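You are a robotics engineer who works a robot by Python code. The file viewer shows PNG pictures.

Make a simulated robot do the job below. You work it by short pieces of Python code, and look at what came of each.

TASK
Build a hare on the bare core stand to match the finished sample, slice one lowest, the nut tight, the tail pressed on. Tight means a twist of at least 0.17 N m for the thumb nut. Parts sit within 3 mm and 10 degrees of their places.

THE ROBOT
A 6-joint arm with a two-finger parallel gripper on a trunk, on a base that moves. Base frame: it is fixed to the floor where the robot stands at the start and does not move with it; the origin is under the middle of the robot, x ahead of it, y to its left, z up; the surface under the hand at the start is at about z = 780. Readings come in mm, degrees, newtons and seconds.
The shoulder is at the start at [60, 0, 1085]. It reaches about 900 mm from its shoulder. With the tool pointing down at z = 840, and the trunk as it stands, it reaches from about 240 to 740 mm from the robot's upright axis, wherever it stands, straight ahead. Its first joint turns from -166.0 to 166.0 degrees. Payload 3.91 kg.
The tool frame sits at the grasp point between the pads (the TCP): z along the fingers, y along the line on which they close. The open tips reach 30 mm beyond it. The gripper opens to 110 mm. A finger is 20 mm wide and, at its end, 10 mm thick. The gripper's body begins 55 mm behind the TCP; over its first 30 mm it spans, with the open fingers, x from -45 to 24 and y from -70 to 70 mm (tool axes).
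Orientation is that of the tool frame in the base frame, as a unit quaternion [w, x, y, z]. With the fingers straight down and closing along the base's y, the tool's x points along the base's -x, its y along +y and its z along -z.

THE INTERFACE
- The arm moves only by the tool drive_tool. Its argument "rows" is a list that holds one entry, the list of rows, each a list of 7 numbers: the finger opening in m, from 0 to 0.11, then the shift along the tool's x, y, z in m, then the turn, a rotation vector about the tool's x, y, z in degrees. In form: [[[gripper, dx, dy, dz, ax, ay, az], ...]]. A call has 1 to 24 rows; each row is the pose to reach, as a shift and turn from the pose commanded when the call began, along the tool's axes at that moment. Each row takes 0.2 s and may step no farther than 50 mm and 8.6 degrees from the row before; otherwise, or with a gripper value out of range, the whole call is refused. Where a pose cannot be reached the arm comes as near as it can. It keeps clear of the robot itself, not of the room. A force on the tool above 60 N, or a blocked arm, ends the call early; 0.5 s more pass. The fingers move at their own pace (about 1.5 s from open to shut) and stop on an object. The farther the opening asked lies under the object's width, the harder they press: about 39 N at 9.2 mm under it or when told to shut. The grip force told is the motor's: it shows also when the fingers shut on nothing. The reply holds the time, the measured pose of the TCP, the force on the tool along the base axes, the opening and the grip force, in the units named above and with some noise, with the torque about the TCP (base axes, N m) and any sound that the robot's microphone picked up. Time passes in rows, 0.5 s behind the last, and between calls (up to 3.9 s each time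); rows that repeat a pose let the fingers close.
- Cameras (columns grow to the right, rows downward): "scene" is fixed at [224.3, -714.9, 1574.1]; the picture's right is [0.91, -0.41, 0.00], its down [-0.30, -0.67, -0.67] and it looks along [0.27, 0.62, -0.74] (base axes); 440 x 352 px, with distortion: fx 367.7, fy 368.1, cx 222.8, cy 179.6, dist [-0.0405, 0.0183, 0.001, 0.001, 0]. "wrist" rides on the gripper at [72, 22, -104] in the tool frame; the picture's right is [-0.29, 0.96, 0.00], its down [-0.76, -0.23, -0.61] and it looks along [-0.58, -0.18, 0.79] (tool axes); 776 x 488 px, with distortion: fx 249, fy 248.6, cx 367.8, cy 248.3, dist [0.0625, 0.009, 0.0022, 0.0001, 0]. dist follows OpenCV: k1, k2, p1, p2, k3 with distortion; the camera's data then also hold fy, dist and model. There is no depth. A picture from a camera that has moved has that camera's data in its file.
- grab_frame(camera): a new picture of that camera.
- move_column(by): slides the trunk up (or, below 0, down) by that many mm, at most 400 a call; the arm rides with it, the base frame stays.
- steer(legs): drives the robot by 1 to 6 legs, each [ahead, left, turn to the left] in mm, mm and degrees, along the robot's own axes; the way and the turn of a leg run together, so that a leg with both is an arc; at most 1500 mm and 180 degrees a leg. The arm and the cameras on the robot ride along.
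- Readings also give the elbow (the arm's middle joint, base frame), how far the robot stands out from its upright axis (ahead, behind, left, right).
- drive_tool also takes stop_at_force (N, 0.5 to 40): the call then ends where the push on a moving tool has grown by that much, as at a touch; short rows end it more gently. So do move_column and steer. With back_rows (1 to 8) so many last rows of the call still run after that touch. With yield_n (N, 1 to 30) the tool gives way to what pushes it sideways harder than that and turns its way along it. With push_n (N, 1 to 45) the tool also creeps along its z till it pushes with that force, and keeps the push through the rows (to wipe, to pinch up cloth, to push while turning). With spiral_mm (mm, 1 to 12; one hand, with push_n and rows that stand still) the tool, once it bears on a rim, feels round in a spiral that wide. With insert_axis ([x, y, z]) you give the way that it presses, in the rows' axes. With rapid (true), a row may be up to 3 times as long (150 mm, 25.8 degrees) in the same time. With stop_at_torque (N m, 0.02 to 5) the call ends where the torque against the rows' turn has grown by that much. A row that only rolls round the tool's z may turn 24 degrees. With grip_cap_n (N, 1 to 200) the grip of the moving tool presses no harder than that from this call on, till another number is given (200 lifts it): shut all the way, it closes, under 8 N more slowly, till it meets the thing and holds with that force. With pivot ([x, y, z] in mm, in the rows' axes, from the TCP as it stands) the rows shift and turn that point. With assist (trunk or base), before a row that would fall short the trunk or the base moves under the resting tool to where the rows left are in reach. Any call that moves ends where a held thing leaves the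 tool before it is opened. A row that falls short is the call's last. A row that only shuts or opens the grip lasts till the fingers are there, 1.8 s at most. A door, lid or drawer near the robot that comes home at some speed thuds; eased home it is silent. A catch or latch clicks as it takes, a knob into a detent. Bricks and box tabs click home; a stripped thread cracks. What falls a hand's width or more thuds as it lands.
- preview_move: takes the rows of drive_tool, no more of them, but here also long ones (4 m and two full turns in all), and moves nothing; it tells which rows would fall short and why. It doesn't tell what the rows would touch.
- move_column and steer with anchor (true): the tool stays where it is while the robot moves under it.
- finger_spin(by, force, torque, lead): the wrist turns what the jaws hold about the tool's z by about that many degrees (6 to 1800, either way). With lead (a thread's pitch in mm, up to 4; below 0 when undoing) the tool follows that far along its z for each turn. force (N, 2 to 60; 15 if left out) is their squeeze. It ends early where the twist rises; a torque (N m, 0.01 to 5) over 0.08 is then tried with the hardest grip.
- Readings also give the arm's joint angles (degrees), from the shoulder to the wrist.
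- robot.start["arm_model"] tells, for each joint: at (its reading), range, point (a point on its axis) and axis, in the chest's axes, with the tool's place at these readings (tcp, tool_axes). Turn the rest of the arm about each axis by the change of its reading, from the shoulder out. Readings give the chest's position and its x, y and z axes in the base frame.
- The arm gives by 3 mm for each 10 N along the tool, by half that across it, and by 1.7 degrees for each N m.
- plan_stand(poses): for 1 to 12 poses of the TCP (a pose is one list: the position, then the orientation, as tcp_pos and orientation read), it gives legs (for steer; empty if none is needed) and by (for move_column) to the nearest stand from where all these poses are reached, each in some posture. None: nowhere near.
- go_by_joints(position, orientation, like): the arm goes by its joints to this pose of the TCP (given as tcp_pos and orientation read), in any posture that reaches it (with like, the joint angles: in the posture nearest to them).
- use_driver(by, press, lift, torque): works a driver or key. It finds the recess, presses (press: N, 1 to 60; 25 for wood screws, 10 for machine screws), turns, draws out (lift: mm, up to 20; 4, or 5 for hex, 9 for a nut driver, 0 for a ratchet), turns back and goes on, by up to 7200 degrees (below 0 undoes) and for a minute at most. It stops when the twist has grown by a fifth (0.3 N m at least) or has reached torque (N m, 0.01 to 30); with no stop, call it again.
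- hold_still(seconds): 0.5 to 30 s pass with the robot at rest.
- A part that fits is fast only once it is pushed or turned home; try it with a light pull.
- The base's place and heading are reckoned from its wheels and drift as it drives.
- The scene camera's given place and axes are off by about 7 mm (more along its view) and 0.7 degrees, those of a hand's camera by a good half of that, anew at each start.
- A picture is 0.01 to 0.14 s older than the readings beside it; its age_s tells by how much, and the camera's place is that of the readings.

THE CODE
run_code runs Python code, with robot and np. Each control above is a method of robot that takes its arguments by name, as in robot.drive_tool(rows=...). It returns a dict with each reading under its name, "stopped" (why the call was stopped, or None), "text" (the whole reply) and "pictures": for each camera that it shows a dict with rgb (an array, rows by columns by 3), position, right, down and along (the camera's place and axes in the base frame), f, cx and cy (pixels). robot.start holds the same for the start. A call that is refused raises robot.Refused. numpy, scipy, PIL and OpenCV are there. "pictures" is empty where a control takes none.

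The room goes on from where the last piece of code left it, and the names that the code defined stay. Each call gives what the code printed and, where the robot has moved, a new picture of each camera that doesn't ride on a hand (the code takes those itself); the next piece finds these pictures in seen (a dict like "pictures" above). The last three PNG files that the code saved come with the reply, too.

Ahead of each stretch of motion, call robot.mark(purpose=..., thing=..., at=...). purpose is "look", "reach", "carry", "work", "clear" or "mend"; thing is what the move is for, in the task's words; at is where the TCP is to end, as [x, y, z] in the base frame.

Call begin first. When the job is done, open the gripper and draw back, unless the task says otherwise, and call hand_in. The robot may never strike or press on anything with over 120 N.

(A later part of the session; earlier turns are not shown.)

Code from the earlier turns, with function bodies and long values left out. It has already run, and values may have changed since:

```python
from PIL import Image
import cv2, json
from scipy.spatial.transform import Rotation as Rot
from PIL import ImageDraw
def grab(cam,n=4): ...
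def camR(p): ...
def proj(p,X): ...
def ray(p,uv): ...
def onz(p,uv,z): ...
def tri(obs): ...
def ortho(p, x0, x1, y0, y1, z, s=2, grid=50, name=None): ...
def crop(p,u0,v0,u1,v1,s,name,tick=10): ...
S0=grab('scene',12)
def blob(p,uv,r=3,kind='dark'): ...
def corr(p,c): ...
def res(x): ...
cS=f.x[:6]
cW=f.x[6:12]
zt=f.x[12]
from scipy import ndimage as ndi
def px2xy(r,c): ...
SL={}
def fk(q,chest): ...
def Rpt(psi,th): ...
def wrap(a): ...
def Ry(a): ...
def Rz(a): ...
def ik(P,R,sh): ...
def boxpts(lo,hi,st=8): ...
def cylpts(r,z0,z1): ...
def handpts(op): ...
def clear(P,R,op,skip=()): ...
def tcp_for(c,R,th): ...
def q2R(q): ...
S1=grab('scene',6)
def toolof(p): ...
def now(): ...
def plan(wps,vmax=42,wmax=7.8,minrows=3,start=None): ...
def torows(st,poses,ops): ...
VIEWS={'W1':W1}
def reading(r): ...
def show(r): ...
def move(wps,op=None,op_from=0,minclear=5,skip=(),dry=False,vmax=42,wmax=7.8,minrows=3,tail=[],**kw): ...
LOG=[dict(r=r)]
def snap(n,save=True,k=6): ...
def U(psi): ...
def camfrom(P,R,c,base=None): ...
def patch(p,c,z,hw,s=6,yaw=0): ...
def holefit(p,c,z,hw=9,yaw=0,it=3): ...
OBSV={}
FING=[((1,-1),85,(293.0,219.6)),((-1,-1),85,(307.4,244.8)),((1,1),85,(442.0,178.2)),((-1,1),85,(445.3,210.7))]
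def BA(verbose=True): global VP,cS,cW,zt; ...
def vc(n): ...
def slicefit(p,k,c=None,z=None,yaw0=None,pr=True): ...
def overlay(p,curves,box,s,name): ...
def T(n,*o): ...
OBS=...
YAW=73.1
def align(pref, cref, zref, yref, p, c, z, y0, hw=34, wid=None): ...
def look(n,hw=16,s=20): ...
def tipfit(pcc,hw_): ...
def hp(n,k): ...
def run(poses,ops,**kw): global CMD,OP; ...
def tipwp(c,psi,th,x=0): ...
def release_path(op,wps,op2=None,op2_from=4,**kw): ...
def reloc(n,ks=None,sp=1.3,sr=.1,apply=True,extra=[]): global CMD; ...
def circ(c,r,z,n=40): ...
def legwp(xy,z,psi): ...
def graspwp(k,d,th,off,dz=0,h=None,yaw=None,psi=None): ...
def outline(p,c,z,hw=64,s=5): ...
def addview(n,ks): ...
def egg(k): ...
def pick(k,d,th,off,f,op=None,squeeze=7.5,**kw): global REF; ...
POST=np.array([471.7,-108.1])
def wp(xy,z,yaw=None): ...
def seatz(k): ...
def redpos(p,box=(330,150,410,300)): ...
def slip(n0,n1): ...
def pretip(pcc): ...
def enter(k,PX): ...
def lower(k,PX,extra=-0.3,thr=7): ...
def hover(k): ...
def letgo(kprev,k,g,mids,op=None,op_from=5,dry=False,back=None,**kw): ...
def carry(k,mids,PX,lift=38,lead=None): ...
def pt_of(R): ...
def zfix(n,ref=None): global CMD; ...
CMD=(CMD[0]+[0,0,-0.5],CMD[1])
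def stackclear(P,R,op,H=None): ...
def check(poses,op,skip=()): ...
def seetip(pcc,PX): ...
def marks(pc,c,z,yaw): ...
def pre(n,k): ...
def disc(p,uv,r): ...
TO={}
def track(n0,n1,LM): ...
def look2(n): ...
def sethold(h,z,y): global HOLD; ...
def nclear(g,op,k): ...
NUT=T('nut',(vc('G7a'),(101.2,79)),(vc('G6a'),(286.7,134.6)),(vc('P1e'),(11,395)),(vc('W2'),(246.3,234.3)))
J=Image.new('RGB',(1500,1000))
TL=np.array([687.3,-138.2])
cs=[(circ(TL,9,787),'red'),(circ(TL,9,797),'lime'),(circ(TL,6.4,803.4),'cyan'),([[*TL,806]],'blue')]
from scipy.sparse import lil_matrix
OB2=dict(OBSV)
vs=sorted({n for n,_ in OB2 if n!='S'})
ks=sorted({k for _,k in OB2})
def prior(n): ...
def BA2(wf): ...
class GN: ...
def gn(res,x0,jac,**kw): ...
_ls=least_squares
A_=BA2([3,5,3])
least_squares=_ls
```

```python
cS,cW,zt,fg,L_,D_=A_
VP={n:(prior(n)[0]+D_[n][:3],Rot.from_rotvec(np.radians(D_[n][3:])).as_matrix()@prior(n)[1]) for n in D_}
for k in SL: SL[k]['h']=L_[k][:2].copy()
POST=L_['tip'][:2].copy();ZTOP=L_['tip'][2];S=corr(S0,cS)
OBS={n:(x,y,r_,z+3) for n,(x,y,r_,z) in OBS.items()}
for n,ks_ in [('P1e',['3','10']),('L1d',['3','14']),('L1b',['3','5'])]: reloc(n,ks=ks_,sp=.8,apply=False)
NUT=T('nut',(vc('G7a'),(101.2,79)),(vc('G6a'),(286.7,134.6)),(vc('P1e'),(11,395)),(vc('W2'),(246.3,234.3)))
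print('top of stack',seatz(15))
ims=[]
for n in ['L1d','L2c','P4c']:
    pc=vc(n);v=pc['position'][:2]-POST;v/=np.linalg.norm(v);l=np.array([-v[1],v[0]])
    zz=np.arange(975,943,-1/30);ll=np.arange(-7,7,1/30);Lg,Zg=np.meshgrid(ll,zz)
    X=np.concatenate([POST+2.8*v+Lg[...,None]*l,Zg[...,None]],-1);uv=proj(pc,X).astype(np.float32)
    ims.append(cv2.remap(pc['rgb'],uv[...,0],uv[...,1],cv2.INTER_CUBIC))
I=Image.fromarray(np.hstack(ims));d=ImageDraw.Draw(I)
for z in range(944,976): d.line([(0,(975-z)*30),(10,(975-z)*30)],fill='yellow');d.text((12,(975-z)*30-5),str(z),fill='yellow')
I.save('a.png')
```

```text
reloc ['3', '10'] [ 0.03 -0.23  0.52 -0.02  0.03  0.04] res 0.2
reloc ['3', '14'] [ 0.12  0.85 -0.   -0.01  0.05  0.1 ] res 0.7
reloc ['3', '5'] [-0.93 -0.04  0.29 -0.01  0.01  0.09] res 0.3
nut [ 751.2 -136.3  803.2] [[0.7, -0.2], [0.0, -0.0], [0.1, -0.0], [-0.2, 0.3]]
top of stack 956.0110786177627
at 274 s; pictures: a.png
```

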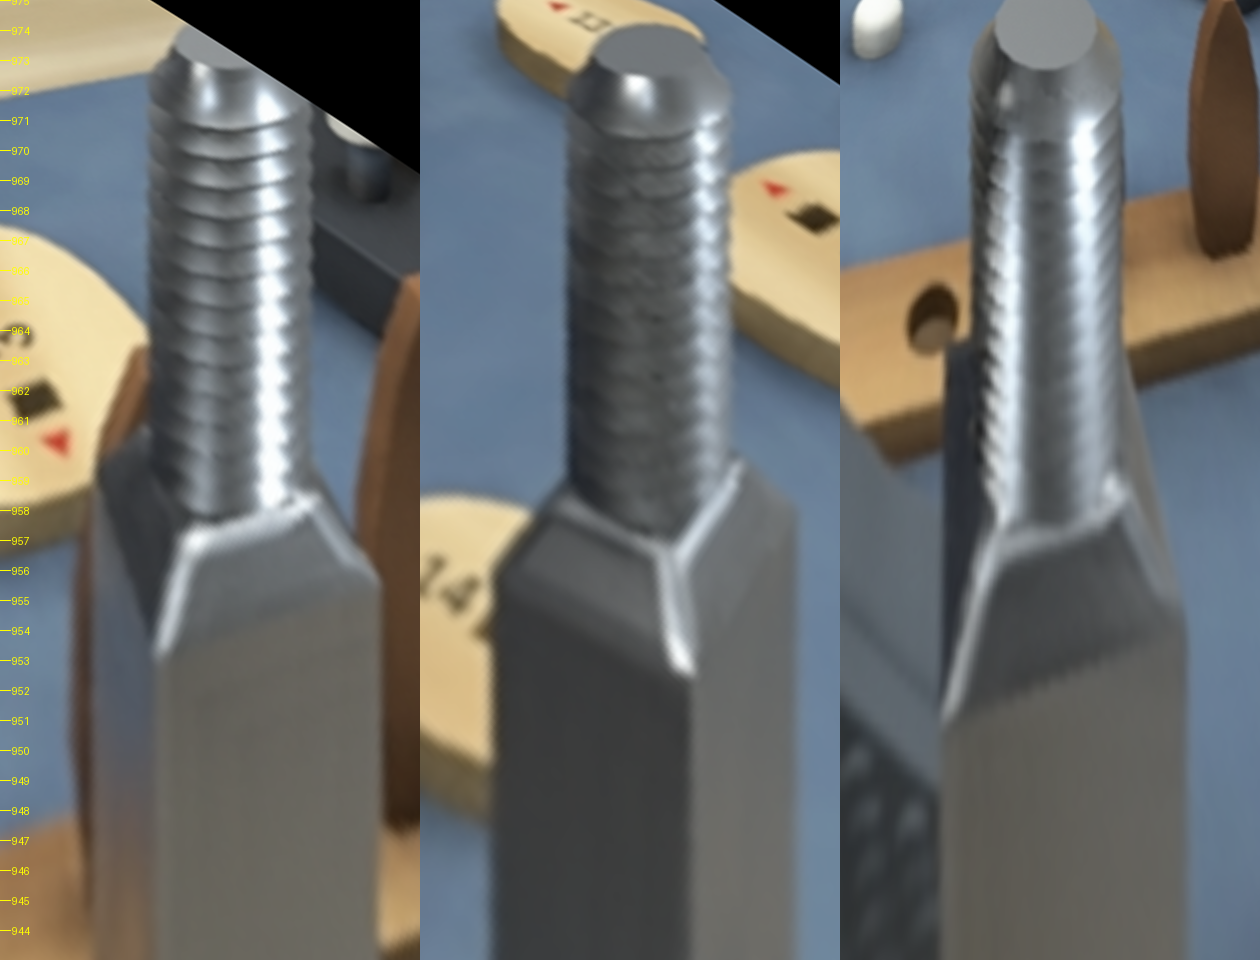

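```python
CUT=350;ps=pt_of(CMD[1])[0]
robot.mark(purpose='clear',thing='slice fifteen',at=(CMD[0]+[10,5,40]).round().tolist())
run([CMD],[53])
g=tipwp([NUT[0],NUT[1],792.6],253,0)
robot.mark(purpose='reach',thing='thumb nut',at=g[0].round().tolist())
r=move([(CMD[0]-6*U(ps)+[0,0,20],ps,30),(CMD[0]+[28,6,42],ps,27),(np.array([690,-128,935]),253,5),(g[0]+[0,0,36],253,0)],op=38,op_from=5)
def nutfit(pc,c,z):
    c=np.array(c[:2],float)
    for it in range(3):
        im,X=patch(pc,c,z,16,8);g=ndi.gaussian_filter(im[...,0],1);n=g.shape[0]//2
        rr=np.linalg.norm(X[...,:2]-c,axis=-1);hi=np.median(g[(rr>5.5)&(rr<8)]);lo=g[rr<4].min()
        m=(g<(hi+lo)/2)&(rr<5.5);lab,_=ndi.label(m);mm=lab==np.bincount(lab[m]).argmax();c=X[mm].mean(0)[:2]
    print('nut hole',c.round(2),'dia %.1f'%(2*np.sqrt(mm.sum()/64/np.pi)));return c
def nutview(pc,c,z,p):
    s=18;im,X=patch(pc,c,z,17,s);im=255*np.clip(im/np.percentile(im,99),0,1)**.8;I=Image.fromarray(im.astype(np.uint8));d=ImageDraw.Draw(I);o=17*s
    for r_ in (3.2,11.5):
        for a in np.linspace(0,2*np.pi,24,endpoint=False): x,y=o+r_*s*np.cos(a),o+r_*s*np.sin(a);d.ellipse([x-1,y-1,x+1,y+1],fill='lime')
    J=Image.new('RGB',(I.width+776,I.height));J.paste(I,(0,0));J.paste(Image.fromarray(p['rgb']),(I.width,0));J.save('a.png')
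p=snap('Na',False,10);pcc=camfrom(*CMD,cW,p);c=nutfit(pcc,NUT,NUT[2]);nutview(pcc,c,NUT[2],p)
```

```text
t 274.4 stop None | cmd [ 472.9 -101.8  976.9] [253.3  30. ] | cam-cmd [1.6 2.5 1.9] tcp-cmd [ 0.9  1.4 -0.3] rot [-0.14  0.21 -0.3 ] | F [0.3, 0.4, -1.3] M [0.01, 0.01, 0.0] op 53.1 0.0 chest z 1085.8
   > mean force: [0.16, -0.7, 0.92]
rows 12 clear (17, 'post') qmin [  3.  25.  44. -35.  58. -87.] qmax [ 14.  71. 108.   0.  65. -54.] dq 8.0
  stack clear [5, 23, 30, 31, 50, 78, 101, 114, 132, 147, 156, 159]
t 277.2 stop None | cmd [ 751.2 -136.3  858.6] [253.   0.] | cam-cmd [ 1.2 -0.2 -0.9] tcp-cmd [-0.5  1.2 -1.5] rot [-0.27  0.   -0.11] | F [-0.5, -0.7, 0.7] M [0.02, -0.01, -0.02] op 38.2 0.1 chest z 1084.8
nut hole [ 751.57 -135.42] dia 6.2
at 277 s; pictures: scene, a.png
```

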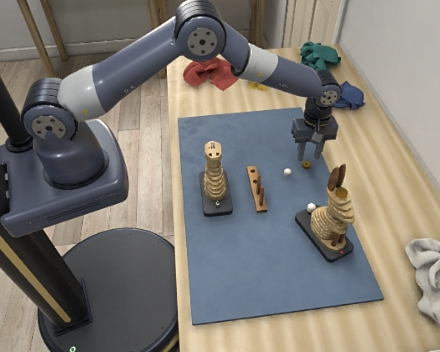

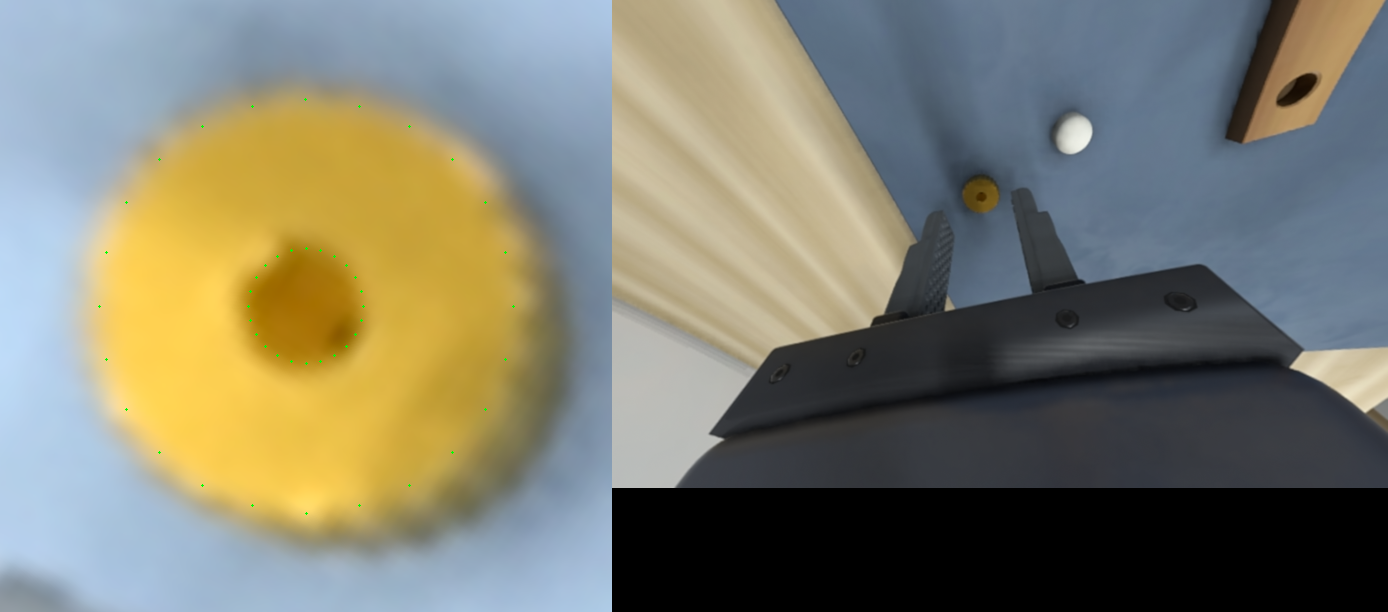

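```python
g=tipwp([751.7,-135.5,792.6],253,0)
r=move([g],vmax=22)
p=snap('Nb',False,10);pcc=camfrom(*CMD,cW,p);c=nutfit(pcc,NUT,NUT[2]);nutview(pcc,c,NUT[2],p);print((np.array([*c,NUT[2]])-CMD[0])@CMD[1])
```

```text
rows 5 clear (20, 'tail') qmin [ 14.  71.  44.  -0.  62. -87.] qmax [ 14.  74.  44.   0.  65. -87.] dq 1.0
  stack clear [159, 159, 158, 158, 157]
t 278.8 stop None | cmd [ 751.7 -135.5  822.6] [253.   0.] | cam-cmd [1.5 0.8 0.2] tcp-cmd [ 0.9 -0.1 -1. ] rot [-0.33  0.01 -0.09] | F [0.0, -0.5, 0.1] M [-0.01, -0.01, 0.01] op 38.2 0.1 chest z 1084.8
nut hole [ 750.71 -135.79] dia 6.1
[ 0.56948325  0.85991582 19.35047737]
at 279 s; pictures: scene, a.png
```

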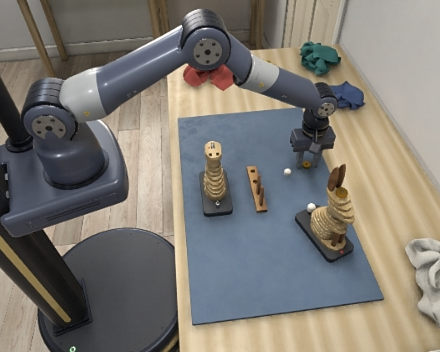

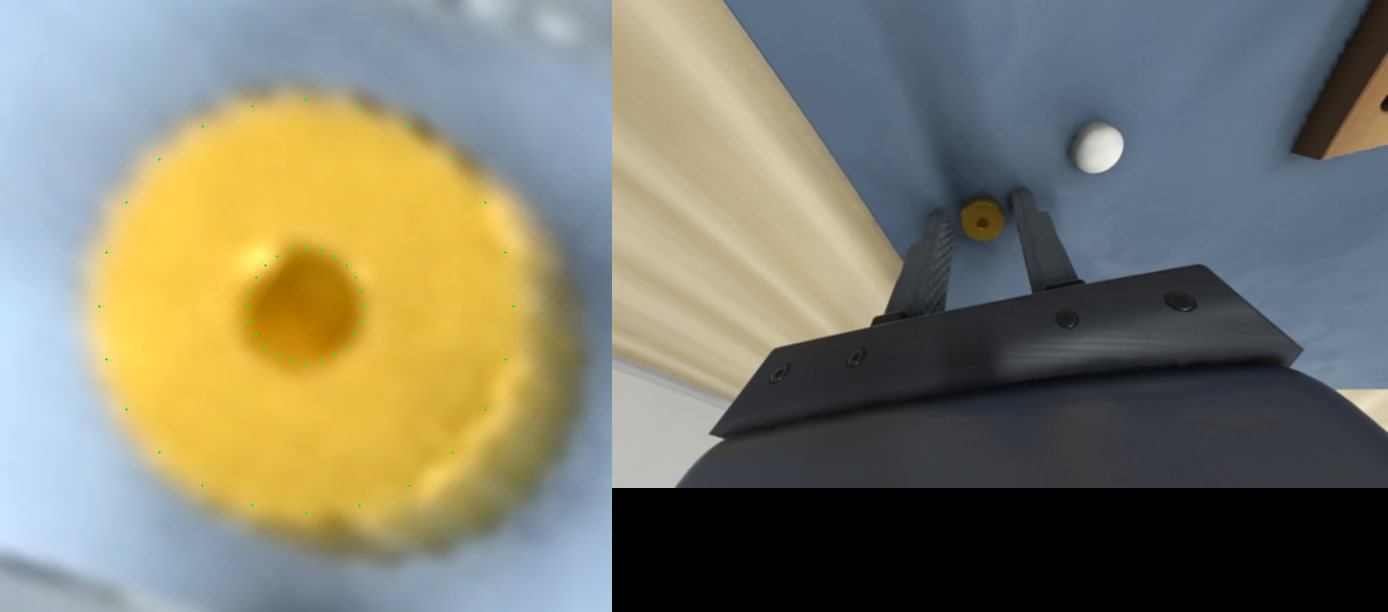

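```python
q=(CMD[0]+[-0.7,-0.1,0],CMD[1]); r=run([q,q],[38,17])
p=snap('Nc',False,10);pcc=camfrom(*CMD,cW,p);c=nutfit(pcc,NUT,NUT[2])+[.2,.3];nT=(np.array([*c,NUT[2]])-CMD[0])@CMD[1];print(nT)
assert 21<r['opening']<25
# nut's underside is 14 below its top
def nutwp(xy,zb,psi): return (np.array([xy[0],xy[1],zb+14])-Rpt(psi,0)@np.array([0,0,nT[2]]),psi,0)
robot.mark(purpose='carry',thing='thumb nut',at=nutwp(POST,ZTOP-2,300)[0].round().tolist())
r=move([(CMD[0]+[0,0,35],253,0),(np.array([640,-125,965]),275,0),nutwp(POST+[42,-3],ZTOP+9,300)])
pcc=pre('Np',None)
```

```text
t 279.7 stop None | cmd [ 751.  -135.6  822.6] [253.   0.] | cam-cmd [ 0.5 -0.   0.4] tcp-cmd [ 0.9 -1.5 -0.6] rot [-0.05 -0.01 -0.11] | F [-0.8, 0.5, -0.7] M [-0.01, 0.03, 0.0] op 23.3 25.4 chest z 1084.8
nut hole [ 751.65 -134.94] dia 5.5
[-1.16152367 -0.5323543  19.35047737]
rows 11 clear (16, 'post') qmin [  14.   25.   44.   -0.   57. -140.] qmax [ 20.  73.  98.   0.  65. -87.] dq 8.0
  stack clear [158, 158, 146, 126, 105, 91, 74, 44, 28, 26, 28]
t 282.4 stop None | cmd [ 513.4 -110.7 1013.5] [300.   0.] | cam-cmd [1.6 1.1 0.8] tcp-cmd [-0.2  0.2 -0. ] rot [-0.1  -0.06  0.07] | F [-0.6, -0.2, -0.6] M [0.0, 0.02, 0.01] op 23.3 25.3 chest z 1084.1
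at 282 s; pictures: scene, a.png
```

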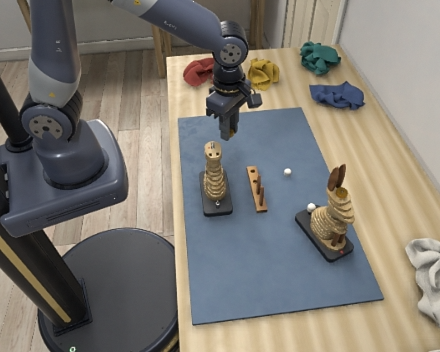

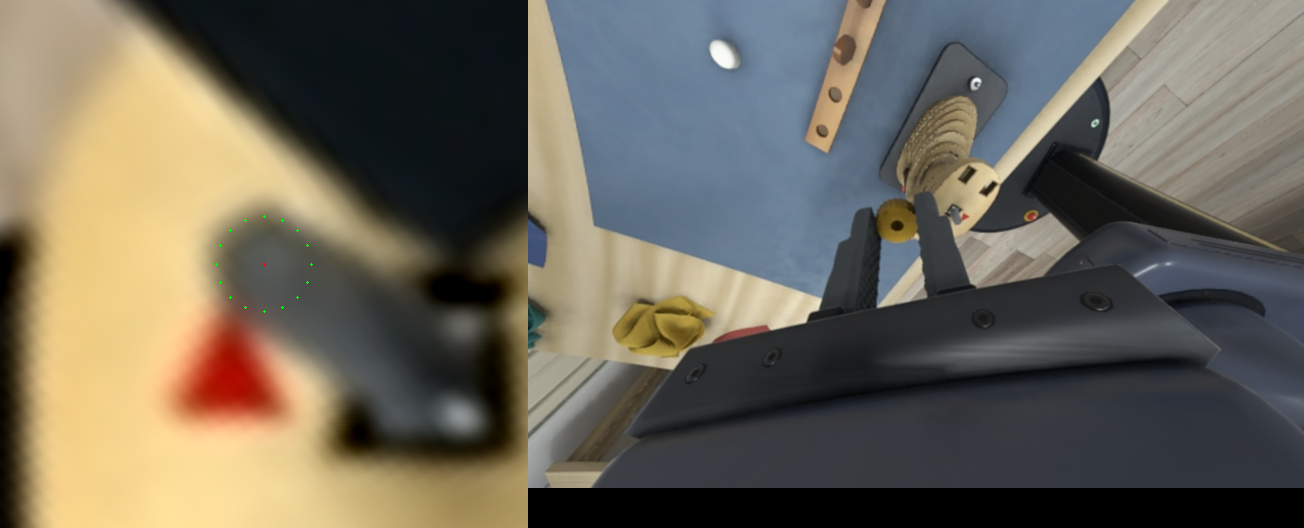

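```python
ims=[]
for n in ['Nc','Np']:
    p=VIEWS[n];P,R=p['cmd'];pc=camfrom(P,R,cW,p);c0_=P+R@np.array([0,0,nT[2]]);s=22
    im,X=patch(pc,c0_,c0_[2],16,s,pt_of(R)[0]);im=255*np.clip(im/np.percentile(im,99),0,1)**.7;I=Image.fromarray(im.astype(np.uint8));d=ImageDraw.Draw(I);o=16*s
    for r_ in (0,3.2,12):
        for a in np.linspace(0,2*np.pi,24,endpoint=False): x,y=o+r_*s*np.cos(a),o+r_*s*np.sin(a);d.ellipse([x-1,y-1,x+1,y+1],fill='lime')
    ims.append(np.array(I));c=nutfit(pc,c0_,c0_[2]);print((np.array([*c,c0_[2]])-P)@R)
Image.fromarray(np.hstack(ims)).save('a.png')
```

```text
nut hole [ 751.65 -134.95] dia 5.5
[-0.81532169 -0.42991932 19.35047737]
nut hole [ 513.02 -109.83] dia 6.7
[-0.96669428 -0.17193944 19.35047737]
at 282 s; pictures: a.png
```

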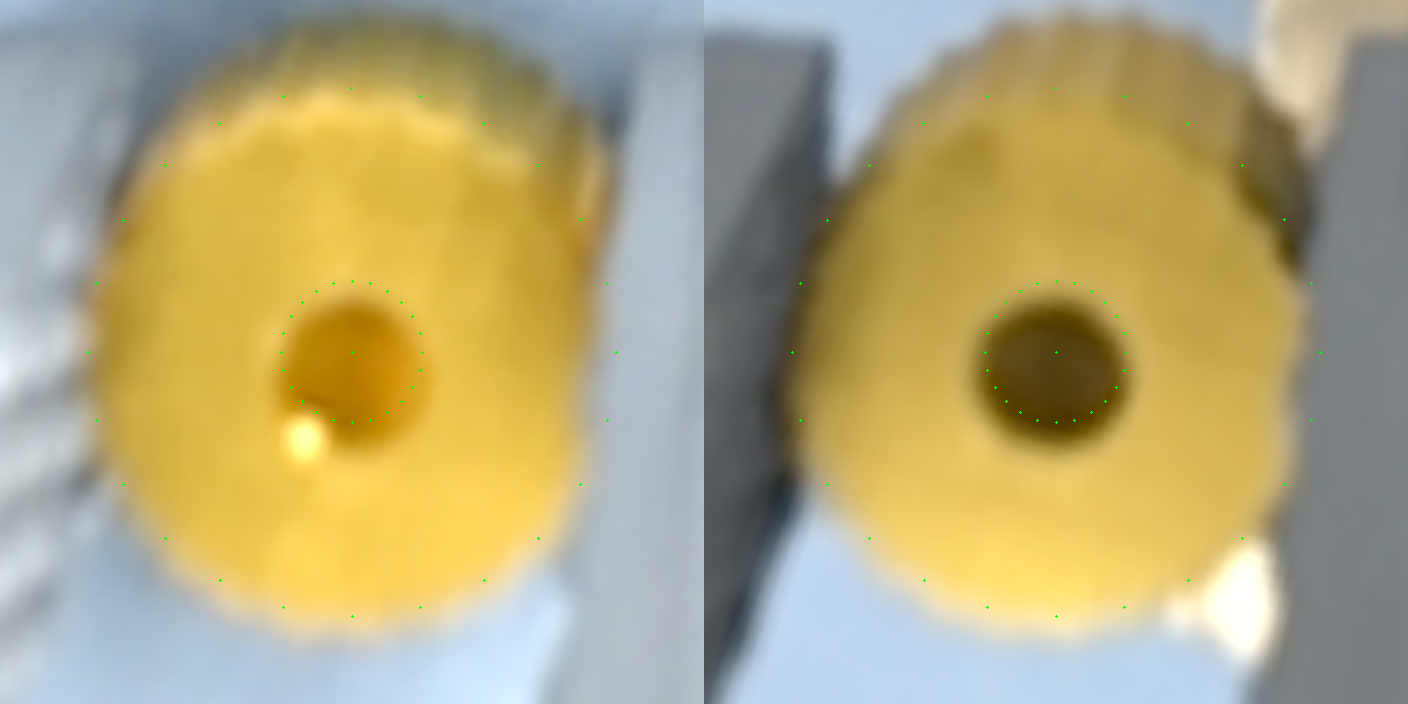

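```python
nT=np.array([-0.5,0,18.5])
def nutwp(xy,zb,psi): return (np.array([xy[0],xy[1],zb+14])-Rpt(psi,0)@nT,psi,0)
r=move([nutwp(POST+[5,0],ZTOP+7,300),nutwp(POST,ZTOP+3,300)],vmax=20,minclear=-5)
p=snap('Nd',False,10);LM=[np.array(v,float) for v in ([583.8,-134.2,803],[595.6,-95.8,803],[450.8,-175.6,825.7])]
d=track('Np','Nd',LM);print(d)
overlay(camfrom(*CMD,cW,p),[],(320,150,430,260),8,'a.png');
```

```text
rows 5 clear (8, 'post') qmin [  20.   20.   99.    0.   53. -141.] qmax [  21.   24.  106.    0.   56. -140.] dq 3.0
  stack clear [27, 27, 26, 23, 21]
t 283.8 stop None | cmd [ 471.6 -108.2 1006.7] [300.   0.] | cam-cmd [1.6 0.5 0.9] tcp-cmd [-0.5 -0.2 -0.6] rot [-0.13 -0.09  0.04] | F [0.2, 1.0, 0.1] M [-0.01, -0.03, -0.03] op 23.3 25.1 chest z 1084.1
  mark [ 584. -134.  803.] [-0.83 -0.33] 0.97
  mark [596. -96. 803.] [-0.83 -0.33] 0.99
  mark [ 451. -176.  826.] [-0.67  0.  ] 0.95
[-0.83333333 -0.33333333]
at 284 s; pictures: scene, a.png
```

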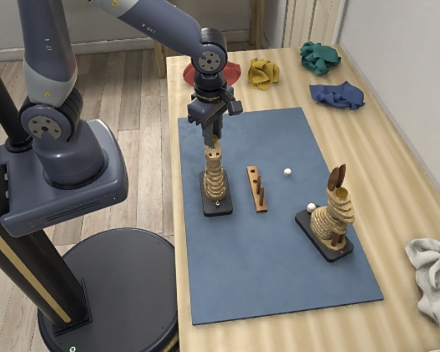

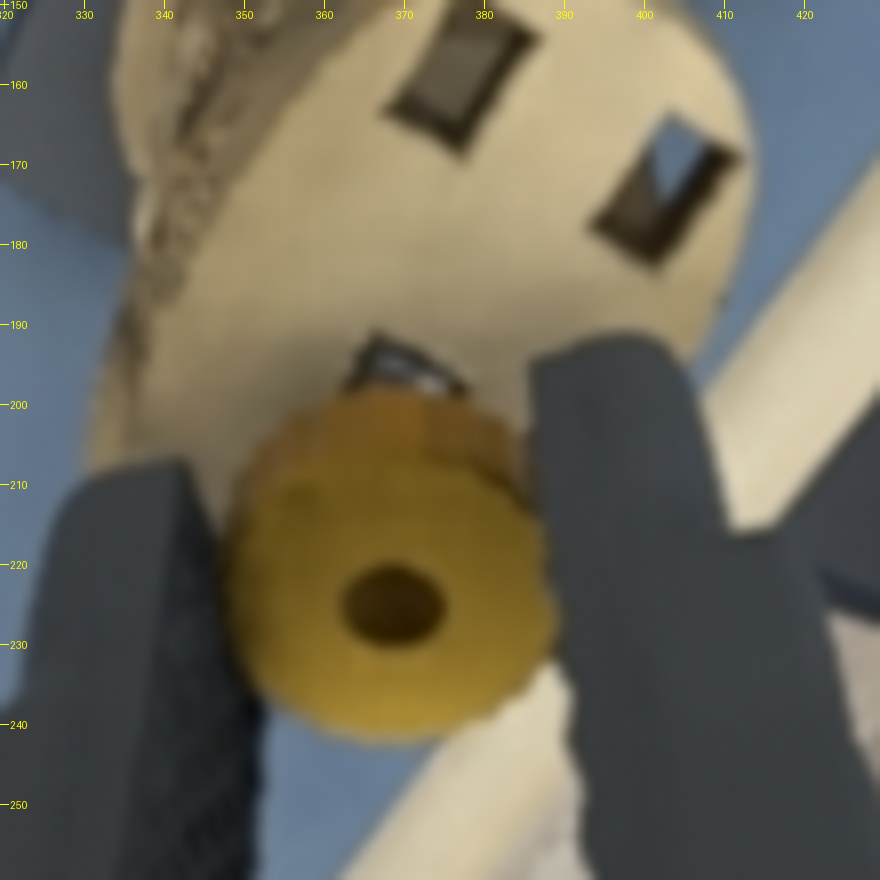

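```python
Z15=seatz(15)
SLOT=[np.array([*(POST-25.1*U(YAW)[:2]+s*9*U(YAW+90)[:2]),Z15]) for s in (1,-1)]
def track(n0,n1,LM,hw=10):
    p0,p1=VIEWS[n0],VIEWS[n1];c0_,c1_=camfrom(*p0['cmd'],cW,p0),camfrom(*p1['cmd'],cW,p1);out=[]
    for L in LM:
        A=patch(c0_,L,L[2],hw,10)[0][...,0];B=patch(c1_,L,L[2],hw+4,10)[0][...,0]
        m=cv2.matchTemplate(B,A,cv2.TM_CCOEFF_NORMED);i=np.unravel_index(m.argmax(),m.shape);d=-(np.array(i)-40)/10
        print('  mark',np.round(L),d.round(2),round(float(m.max()),2))
        if m.max()>.8: out.append(d)
    return np.median(out,0) if out else None
d2=track('Np','Nd',SLOT,7)
NX=POST+(d2+d)/2+[0.1,0.1];print(NX)
r=move([nutwp(NX,ZTOP+2,300),nutwp(NX,ZTOP-14.5,300)],vmax=2,stop_at_force=3,minclear=-20)
print('nut underside',(CMD[0]+CMD[1]@nT)[2]-14,'tip',ZTOP)
p=snap('Ne',False,10);crop(p,320,150,430,260,8,'a.png');
```

```text
mark [ 455. -129.  956.] [ 0.  -0.2] 0.9
  mark [ 473. -134.  956.] [-0.2 -0.2] 0.97
[ 470.98860381 -107.91549291]
rows 12 clear (6, 'post') qmin [  22.   20.  106.   -0.   50. -142.] qmax [  22.   22.  107.    0.   53. -142.] dq 0.0
  stack clear [20, 19, 17, 15, 13, 12, 10, 8, 6, 4, 3, 3]
t 286.2 stop stopped in row 10: the force on the tool changed by as much as was asked; the commanded pose now lies on the row's line, as far along as the tool got | cmd [ 471.2 -108.3  993.5] [300.   0.] | cam-cmd [2.1 0.5 2.1] tcp-cmd [ 0.1 -0.1 -0.4] rot [-0.04 -0.05  0.01] | F [0.1, 0.4, 0.5] M [0.04, -0.02, -0.01] op 23.3 25.4 chest z 1084.1
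   > stopped in row 10: the force on the tool changed by as much as was asked; the commanded pose now lies on the row's line, as far along as the tool got
nut underside 961.0000000000908 tip 971.1660059208124
at 286 s; pictures: scene, a.png
```

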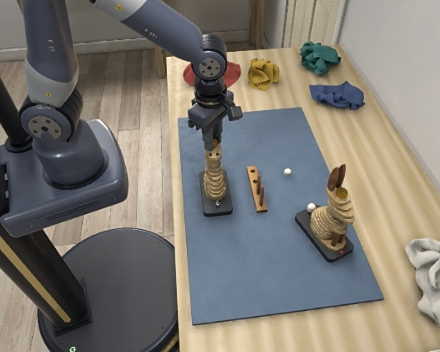

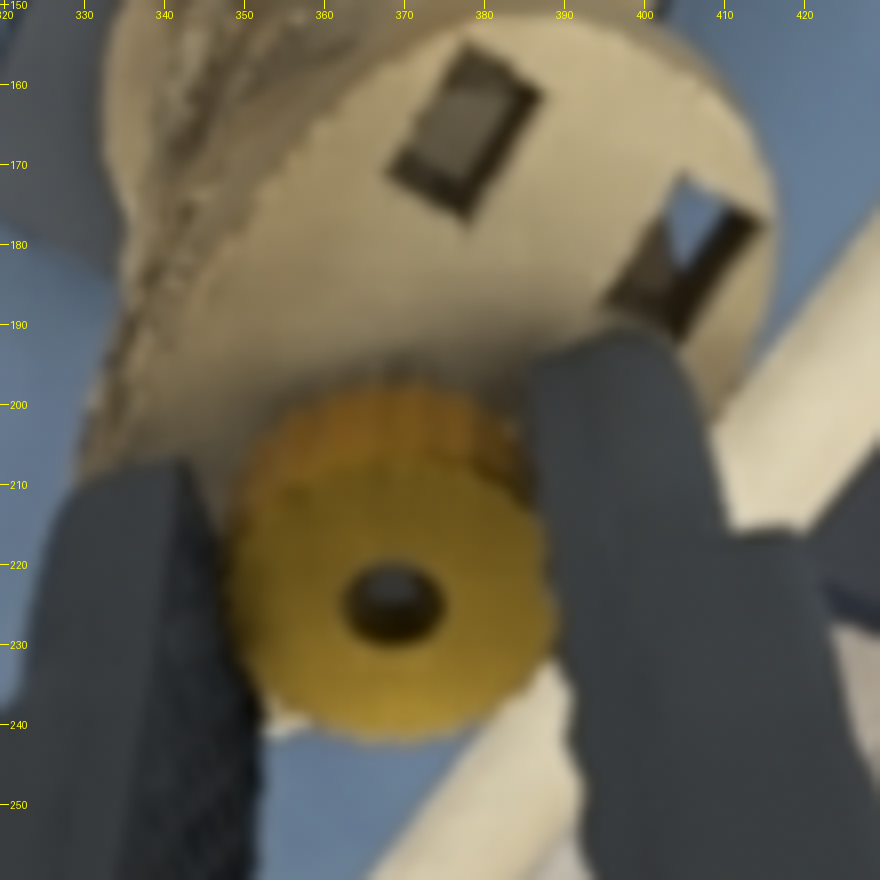

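```python
robot.mark(purpose='work',thing='thumb nut',at=(CMD[0]-[0,0,5]).round().tolist())
r=robot.finger_spin(by=360,force=15,torque=0.24,lead=1.0);print(r['text'])
Pm,Rm,Pc=reading(r);print(Pm,Pc,pt_of(Rm))
p=grab('wrist',10);Image.fromarray(p['rgb']).save('w.png');crop(p,320,150,430,260,8,'a.png');
```

```text
time_s: 303.2
tcp_pos: [470.3, -108.3, 993.0]
orientation: [-0.003, 0.505, 0.863, 0.001]
ft_force: [0.4, -0.2, -0.9]
mean force: [-0.02, 0.51, -0.33]
moment: [-0.02, -0.01, -0.02]
opening: 37.6
finger_force: 0.1
joint angles: [21.9, 22.0, 0.0, 107.3, 0.3, 50.9, 38.6]
elbow: [251.6, -17.8, 1433.3]
trunk travel left (down, up): [-525.0, 65.0]
robot x, y, heading: [87.9, 20.4, 0.0]
stands out: [445.0, 296.0, 296.0, 296.0]
chest position: [86.9, 20.9, 1084.1]
chest axes: [[1.0, 0.001, -0.0004], [-0.001, 1.0, -0.0002], [0.0004, 0.0002, 1.0]]
fingers rolled: 360.0
strokes: 3
[ 471.35544225 -107.33177166  993.31922356] [ 472.41088449 -106.36354331  993.63844711] (np.float64(119.42003543033792), np.float64(0.39421165933973285))
at 303 s; pictures: scene, w.png, a.png
```

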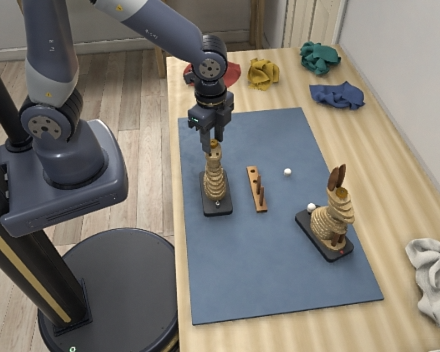

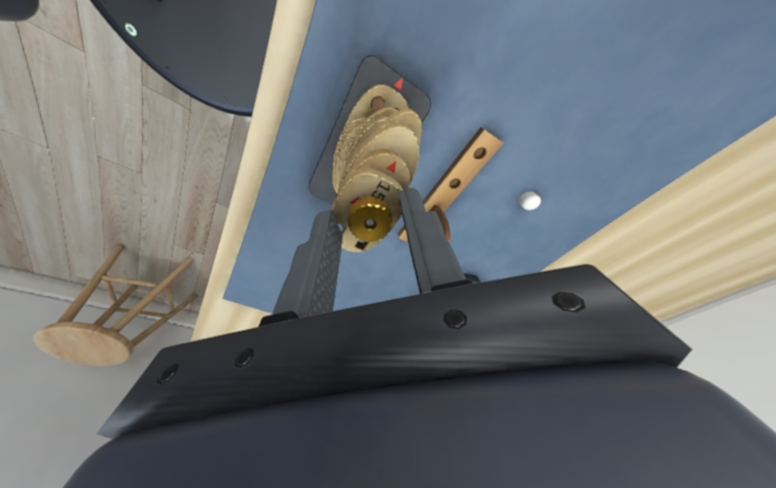

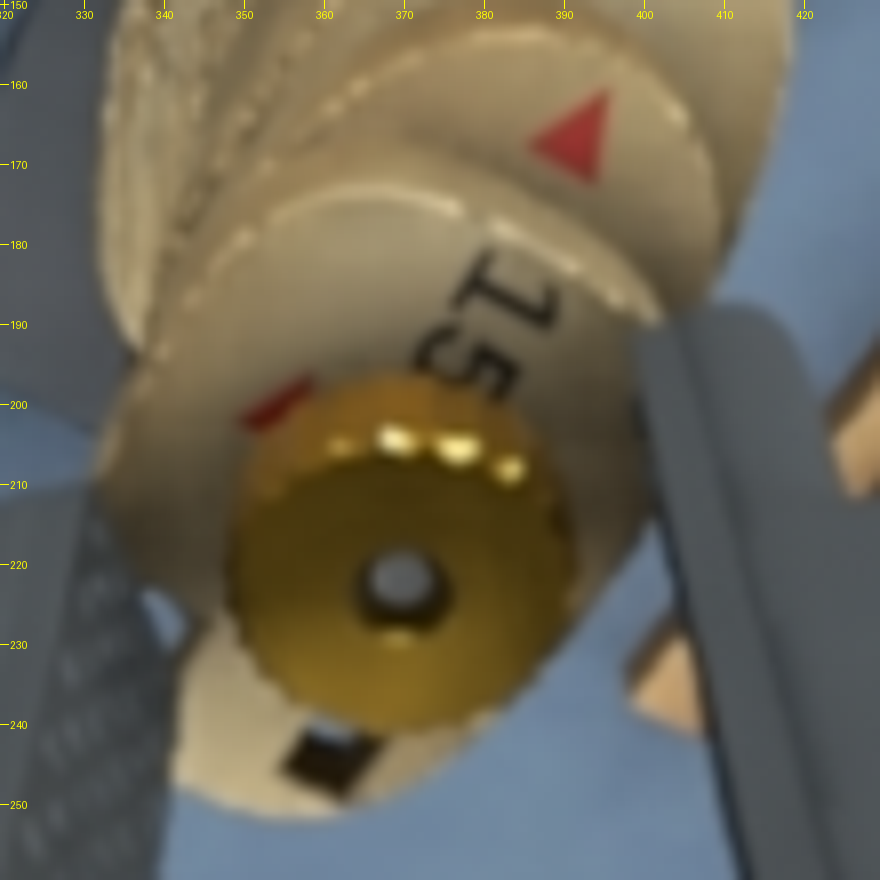

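```python
r=robot.finger_spin(by=1800,force=15,torque=0.24,lead=1.0);print(r['text'])
Pm,Rm,Pc=reading(r);print(Pm,Pc,pt_of(Rm))
p=grab('wrist',10);Image.fromarray(p['rgb']).save('w.png');crop(p,320,150,430,260,8,'a.png');
```

```text
time_s: 372.1
tcp_pos: [471.2, -108.3, 989.7]
orientation: [0.003, 0.997, 0.082, -0.005]
ft_force: [-0.8, -1.0, -1.1]
mean force: [0.0, -0.12, -0.46]
moment: [0.04, -0.01, 0.01]
opening: 37.6
finger_force: 0.1
joint angles: [21.4, 22.4, 0.0, 107.3, -0.5, 50.6, 149.6]
elbow: [250.4, -19.2, 1434.2]
trunk travel left (down, up): [-525.0, 65.0]
robot x, y, heading: [87.9, 20.4, 0.0]
stands out: [487.0, 296.0, 296.0, 296.0]
chest position: [86.9, 21.0, 1084.1]
chest axes: [[1.0, 0.001, -0.0004], [-0.001, 1.0, -0.0002], [0.0004, 0.0002, 1.0]]
fingers rolled: 1190.0
strokes: 8
[ 472.0166429  -107.0304577   990.03939749] [ 472.83328581 -105.7609154   990.37879497] (np.float64(9.428734405201448), np.float64(-0.5231507307878271))
at 372 s; pictures: scene, w.png, a.png
```

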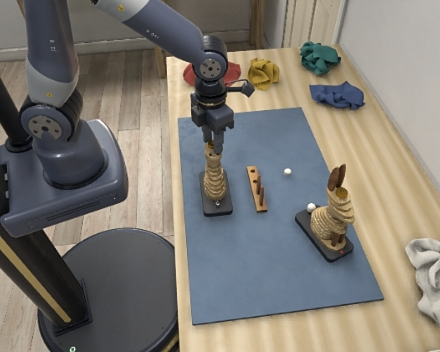

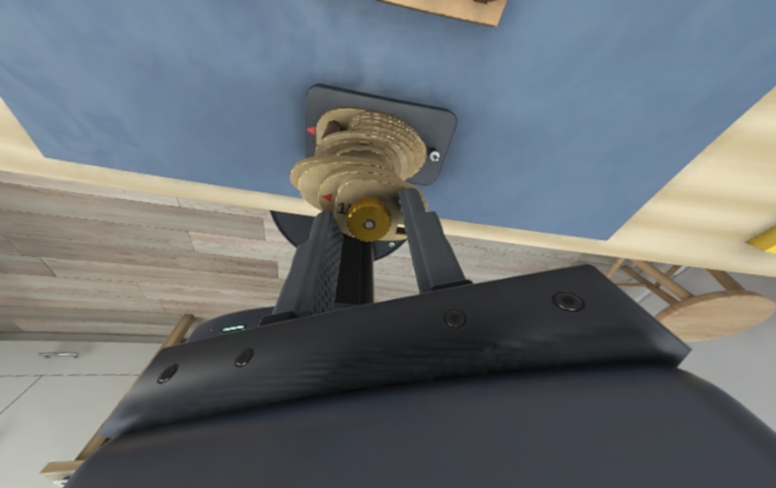

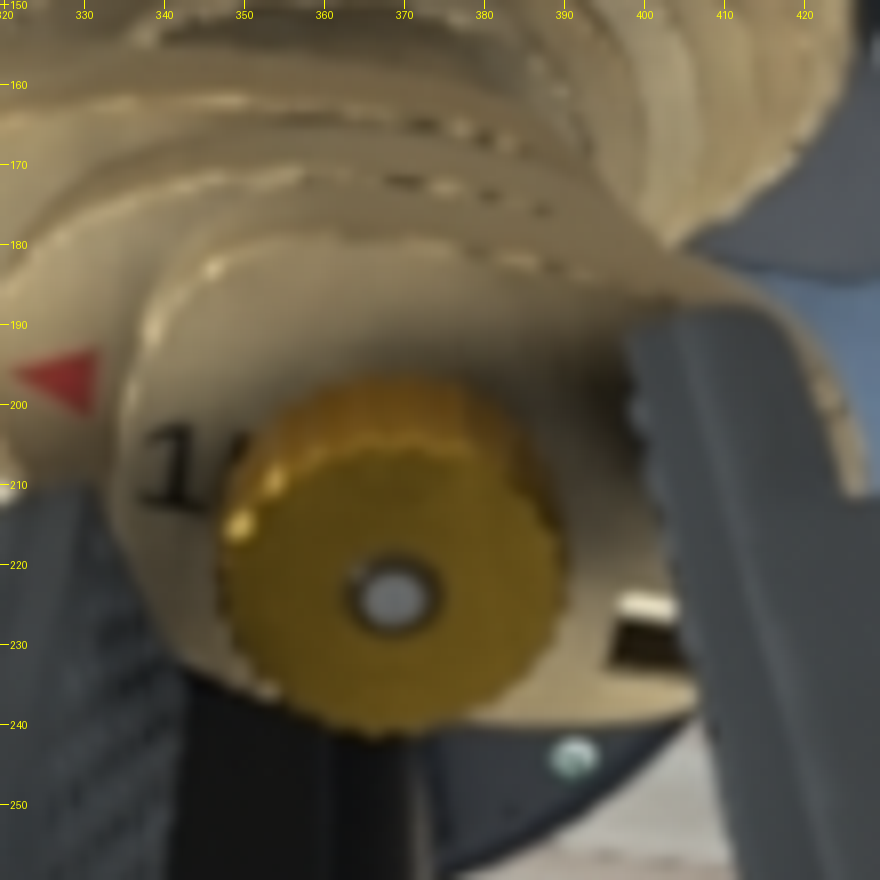

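```python
print({k:v for k,v in r.items() if k not in ('text','pictures')})
```

```text
{'stopped': None, 'time_s': 372.1, 'tcp_pos': [471.2, -108.3, 989.7], 'orientation': [0.003, 0.997, 0.082, -0.005], 'ft_force': [-0.8, -1.0, -1.1], 'mean force': [0.0, -0.12, -0.46], 'moment': [0.04, -0.01, 0.01], 'opening': 37.6, 'finger_force': 0.1, 'joint angles': [21.4, 22.4, 0.0, 107.3, -0.5, 50.6, 149.6], 'elbow': [250.4, -19.2, 1434.2], 'trunk travel left (down, up)': [-525.0, 65.0], 'robot x, y, heading': [87.9, 20.4, 0.0], 'stands out': [487.0, 296.0, 296.0, 296.0], 'chest position': [86.9, 21.0, 1084.1], 'chest axes': [[1.0, 0.001, -0.0004], [-0.001, 1.0, -0.0002], [0.0004, 0.0002, 1.0]], 'fingers rolled': 1190.0, 'strokes': 8}
at 372 s; pictures: none, as the robot has not moved
```

```python
r=robot.finger_spin(by=540,force=15,torque=0.24,lead=1.0);print({k:v for k,v in r.items() if k not in ('text','pictures')})
Pm,Rm,Pc=reading(r);print(Pm,Pc,pt_of(Rm))
p=grab('wrist',10);Image.fromarray(p['rgb']).save('w.png');crop(p,320,150,430,260,8,'a.png');
```

```text
{'stopped': 'the twist at the wrist rose to the torque asked for', 'time_s': 404.7, 'tcp_pos': [471.7, -106.2, 988.3], 'orientation': [-0.005, 0.0, 1.0, -0.003], 'ft_force': [0.0, -0.8, -0.1], 'mean force': [-0.24, -0.27, -0.02], 'moment': [-0.01, 0.02, -0.01], 'opening': 37.1, 'finger_force': 0.1, 'joint angles': [21.4, 22.6, 0.0, 107.4, -0.5, 50.5, -21.0], 'elbow': [253.4, -21.3, 1435.2], 'trunk travel left (down, up)': [-525.0, 65.0], 'robot x, y, heading': [87.9, 20.4, 0.0], 'stands out': [442.0, 296.0, 296.0, 296.0], 'chest position': [86.9, 21.0, 1084.1], 'chest axes': [[1.0, 0.001, -0.0004], [-0.001, 1.0, -0.0002], [0.0004, 0.0002, 1.0]], 'fingers rolled': 184.0, 'strokes': 4}
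[ 471.36560871 -105.9044277   988.69553288] [ 471.03121742 -105.6088554   989.09106577] (np.float64(180.05911498551868), np.float64(0.59224068910056))
at 405 s; pictures: scene, w.png, a.png
```

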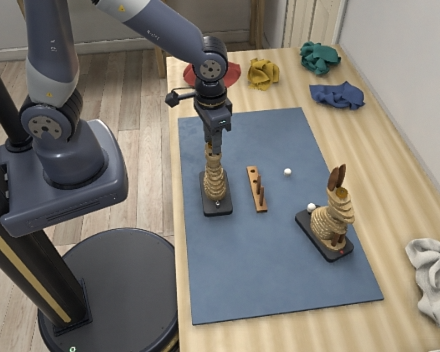

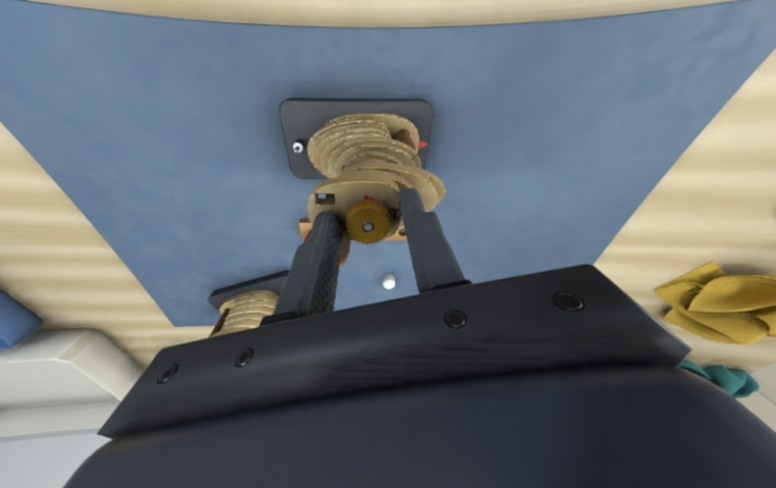

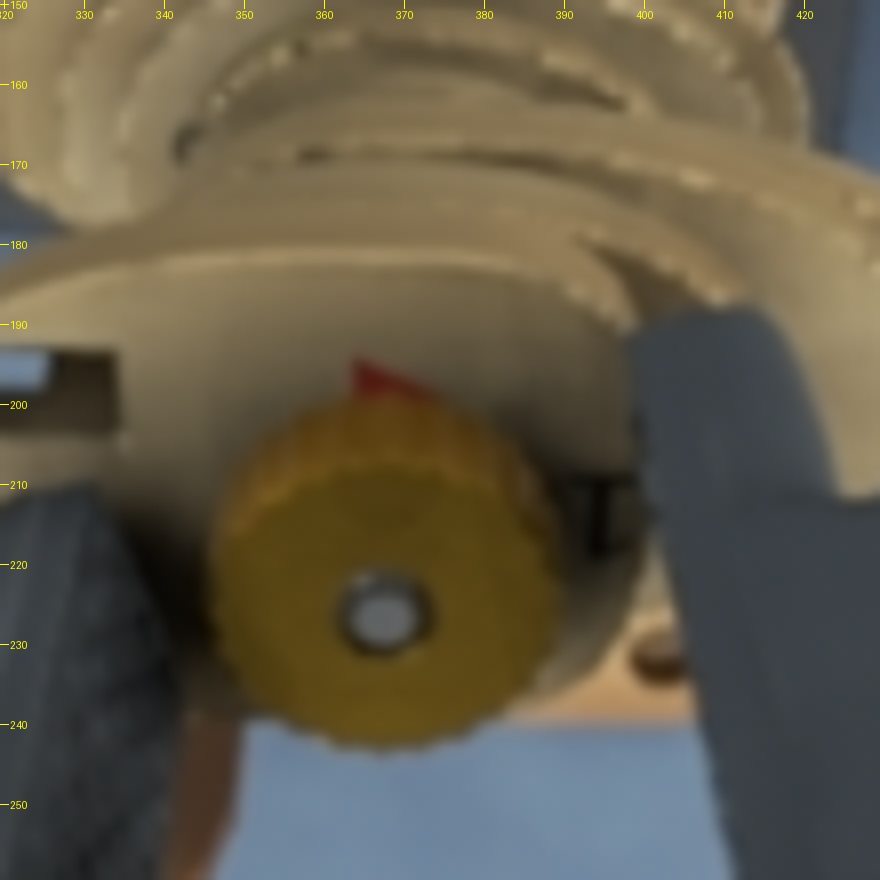

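```python
CMD=(np.array([471.4,-106.6,988.4]),Rm);OP=37.1;LOG.append(dict(r=r))
p=snap('N1',False,10);pcc=camfrom(*CMD,cW,p)
red=onz(pcc,blob(p,(423,144),3,'red'),807.3)
print('tip',onz(pcc,np.array([367.5,226.7]),ZTOP).round(1),'plate edge yaw',np.degrees(np.arctan2(*np.diff(onz(pcc,np.array([[292,101.],[420,101.5]]),807.3),axis=0)[0][1::-1])))
J=Image.new('RGB',(1500,1000))
J.paste(Image.fromarray(patch(pcc,POST,807.3,100,3.5,YAW)[0].clip(0,255).astype(np.uint8)),(0,0));J.paste(Image.fromarray(patch(pcc,POST,Z15,50,7,YAW)[0].clip(0,255).astype(np.uint8)),(720,0));J.save('a.png')
e1=T('ear1 top',(vc('P1e'),(60.2,196)),(vc('L1b'),(283.5,163.5)),(vc('W2'),(256,54.5)))
e2=T('ear2 top',(vc('P1e'),(41.3,102)),(vc('L1b'),(187,67)),(S,(261.8,186.3)))
def side(pc,c,n,hw,z0,z1,s):
    ll=(np.arange(2*hw*s)+.5)/s-hw;zz=z1-(np.arange(int((z1-z0)*s))+.5)/s;Lg,Zg=np.meshgrid(ll,zz)
    X=np.concatenate([np.array(c[:2])+Lg[...,None]*U(n)[:2],Zg[...,None]],-1);uv=proj(pc,X).astype(np.float32)
    I=Image.fromarray((255*(cv2.remap(pc['rgb'],uv[...,0],uv[...,1],cv2.INTER_CUBIC)/255.)**.7).astype(np.uint8));d=ImageDraw.Draw(I)
    for z in range(int(np.ceil(z0/5)*5),int(z1),5): d.line([(0,(z1-z)*s),(10,(z1-z)*s)],fill='yellow');d.text((12,(z1-z)*s-5),str(z),fill='yellow')
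    for a in range(-hw//5*5,hw+1,5):
        for z in range(int(np.ceil(z0/5)*5),int(z1),5): x,y=(a+hw)*s,(z1-z)*s;d.ellipse([x-1,y-1,x+1,y+1],fill='lime' if a else 'red')
    return np.array(I)
Image.fromarray(np.hstack([side(vc(n),e[:2]+3*U(163)[:2],73,20,795,880,11) for n,e in (('P1e',e1),('P1e',e2),('P2c',e1))])).save('b.png')
```

```text
tip [ 471.6 -107.4  971.2] plate edge yaw 73.43544142961575
ear1 top [ 572.7 -172.8  871.4] [[0.9, -0.5], [1.5, 1.4], [-0.8, -0.6]]
ear2 top [ 559.9 -209.8  872.9] [[-1.0, -0.9], [1.8, 0.1], [0.1, -0.0]]
at 405 s; pictures: a.png, b.png
```

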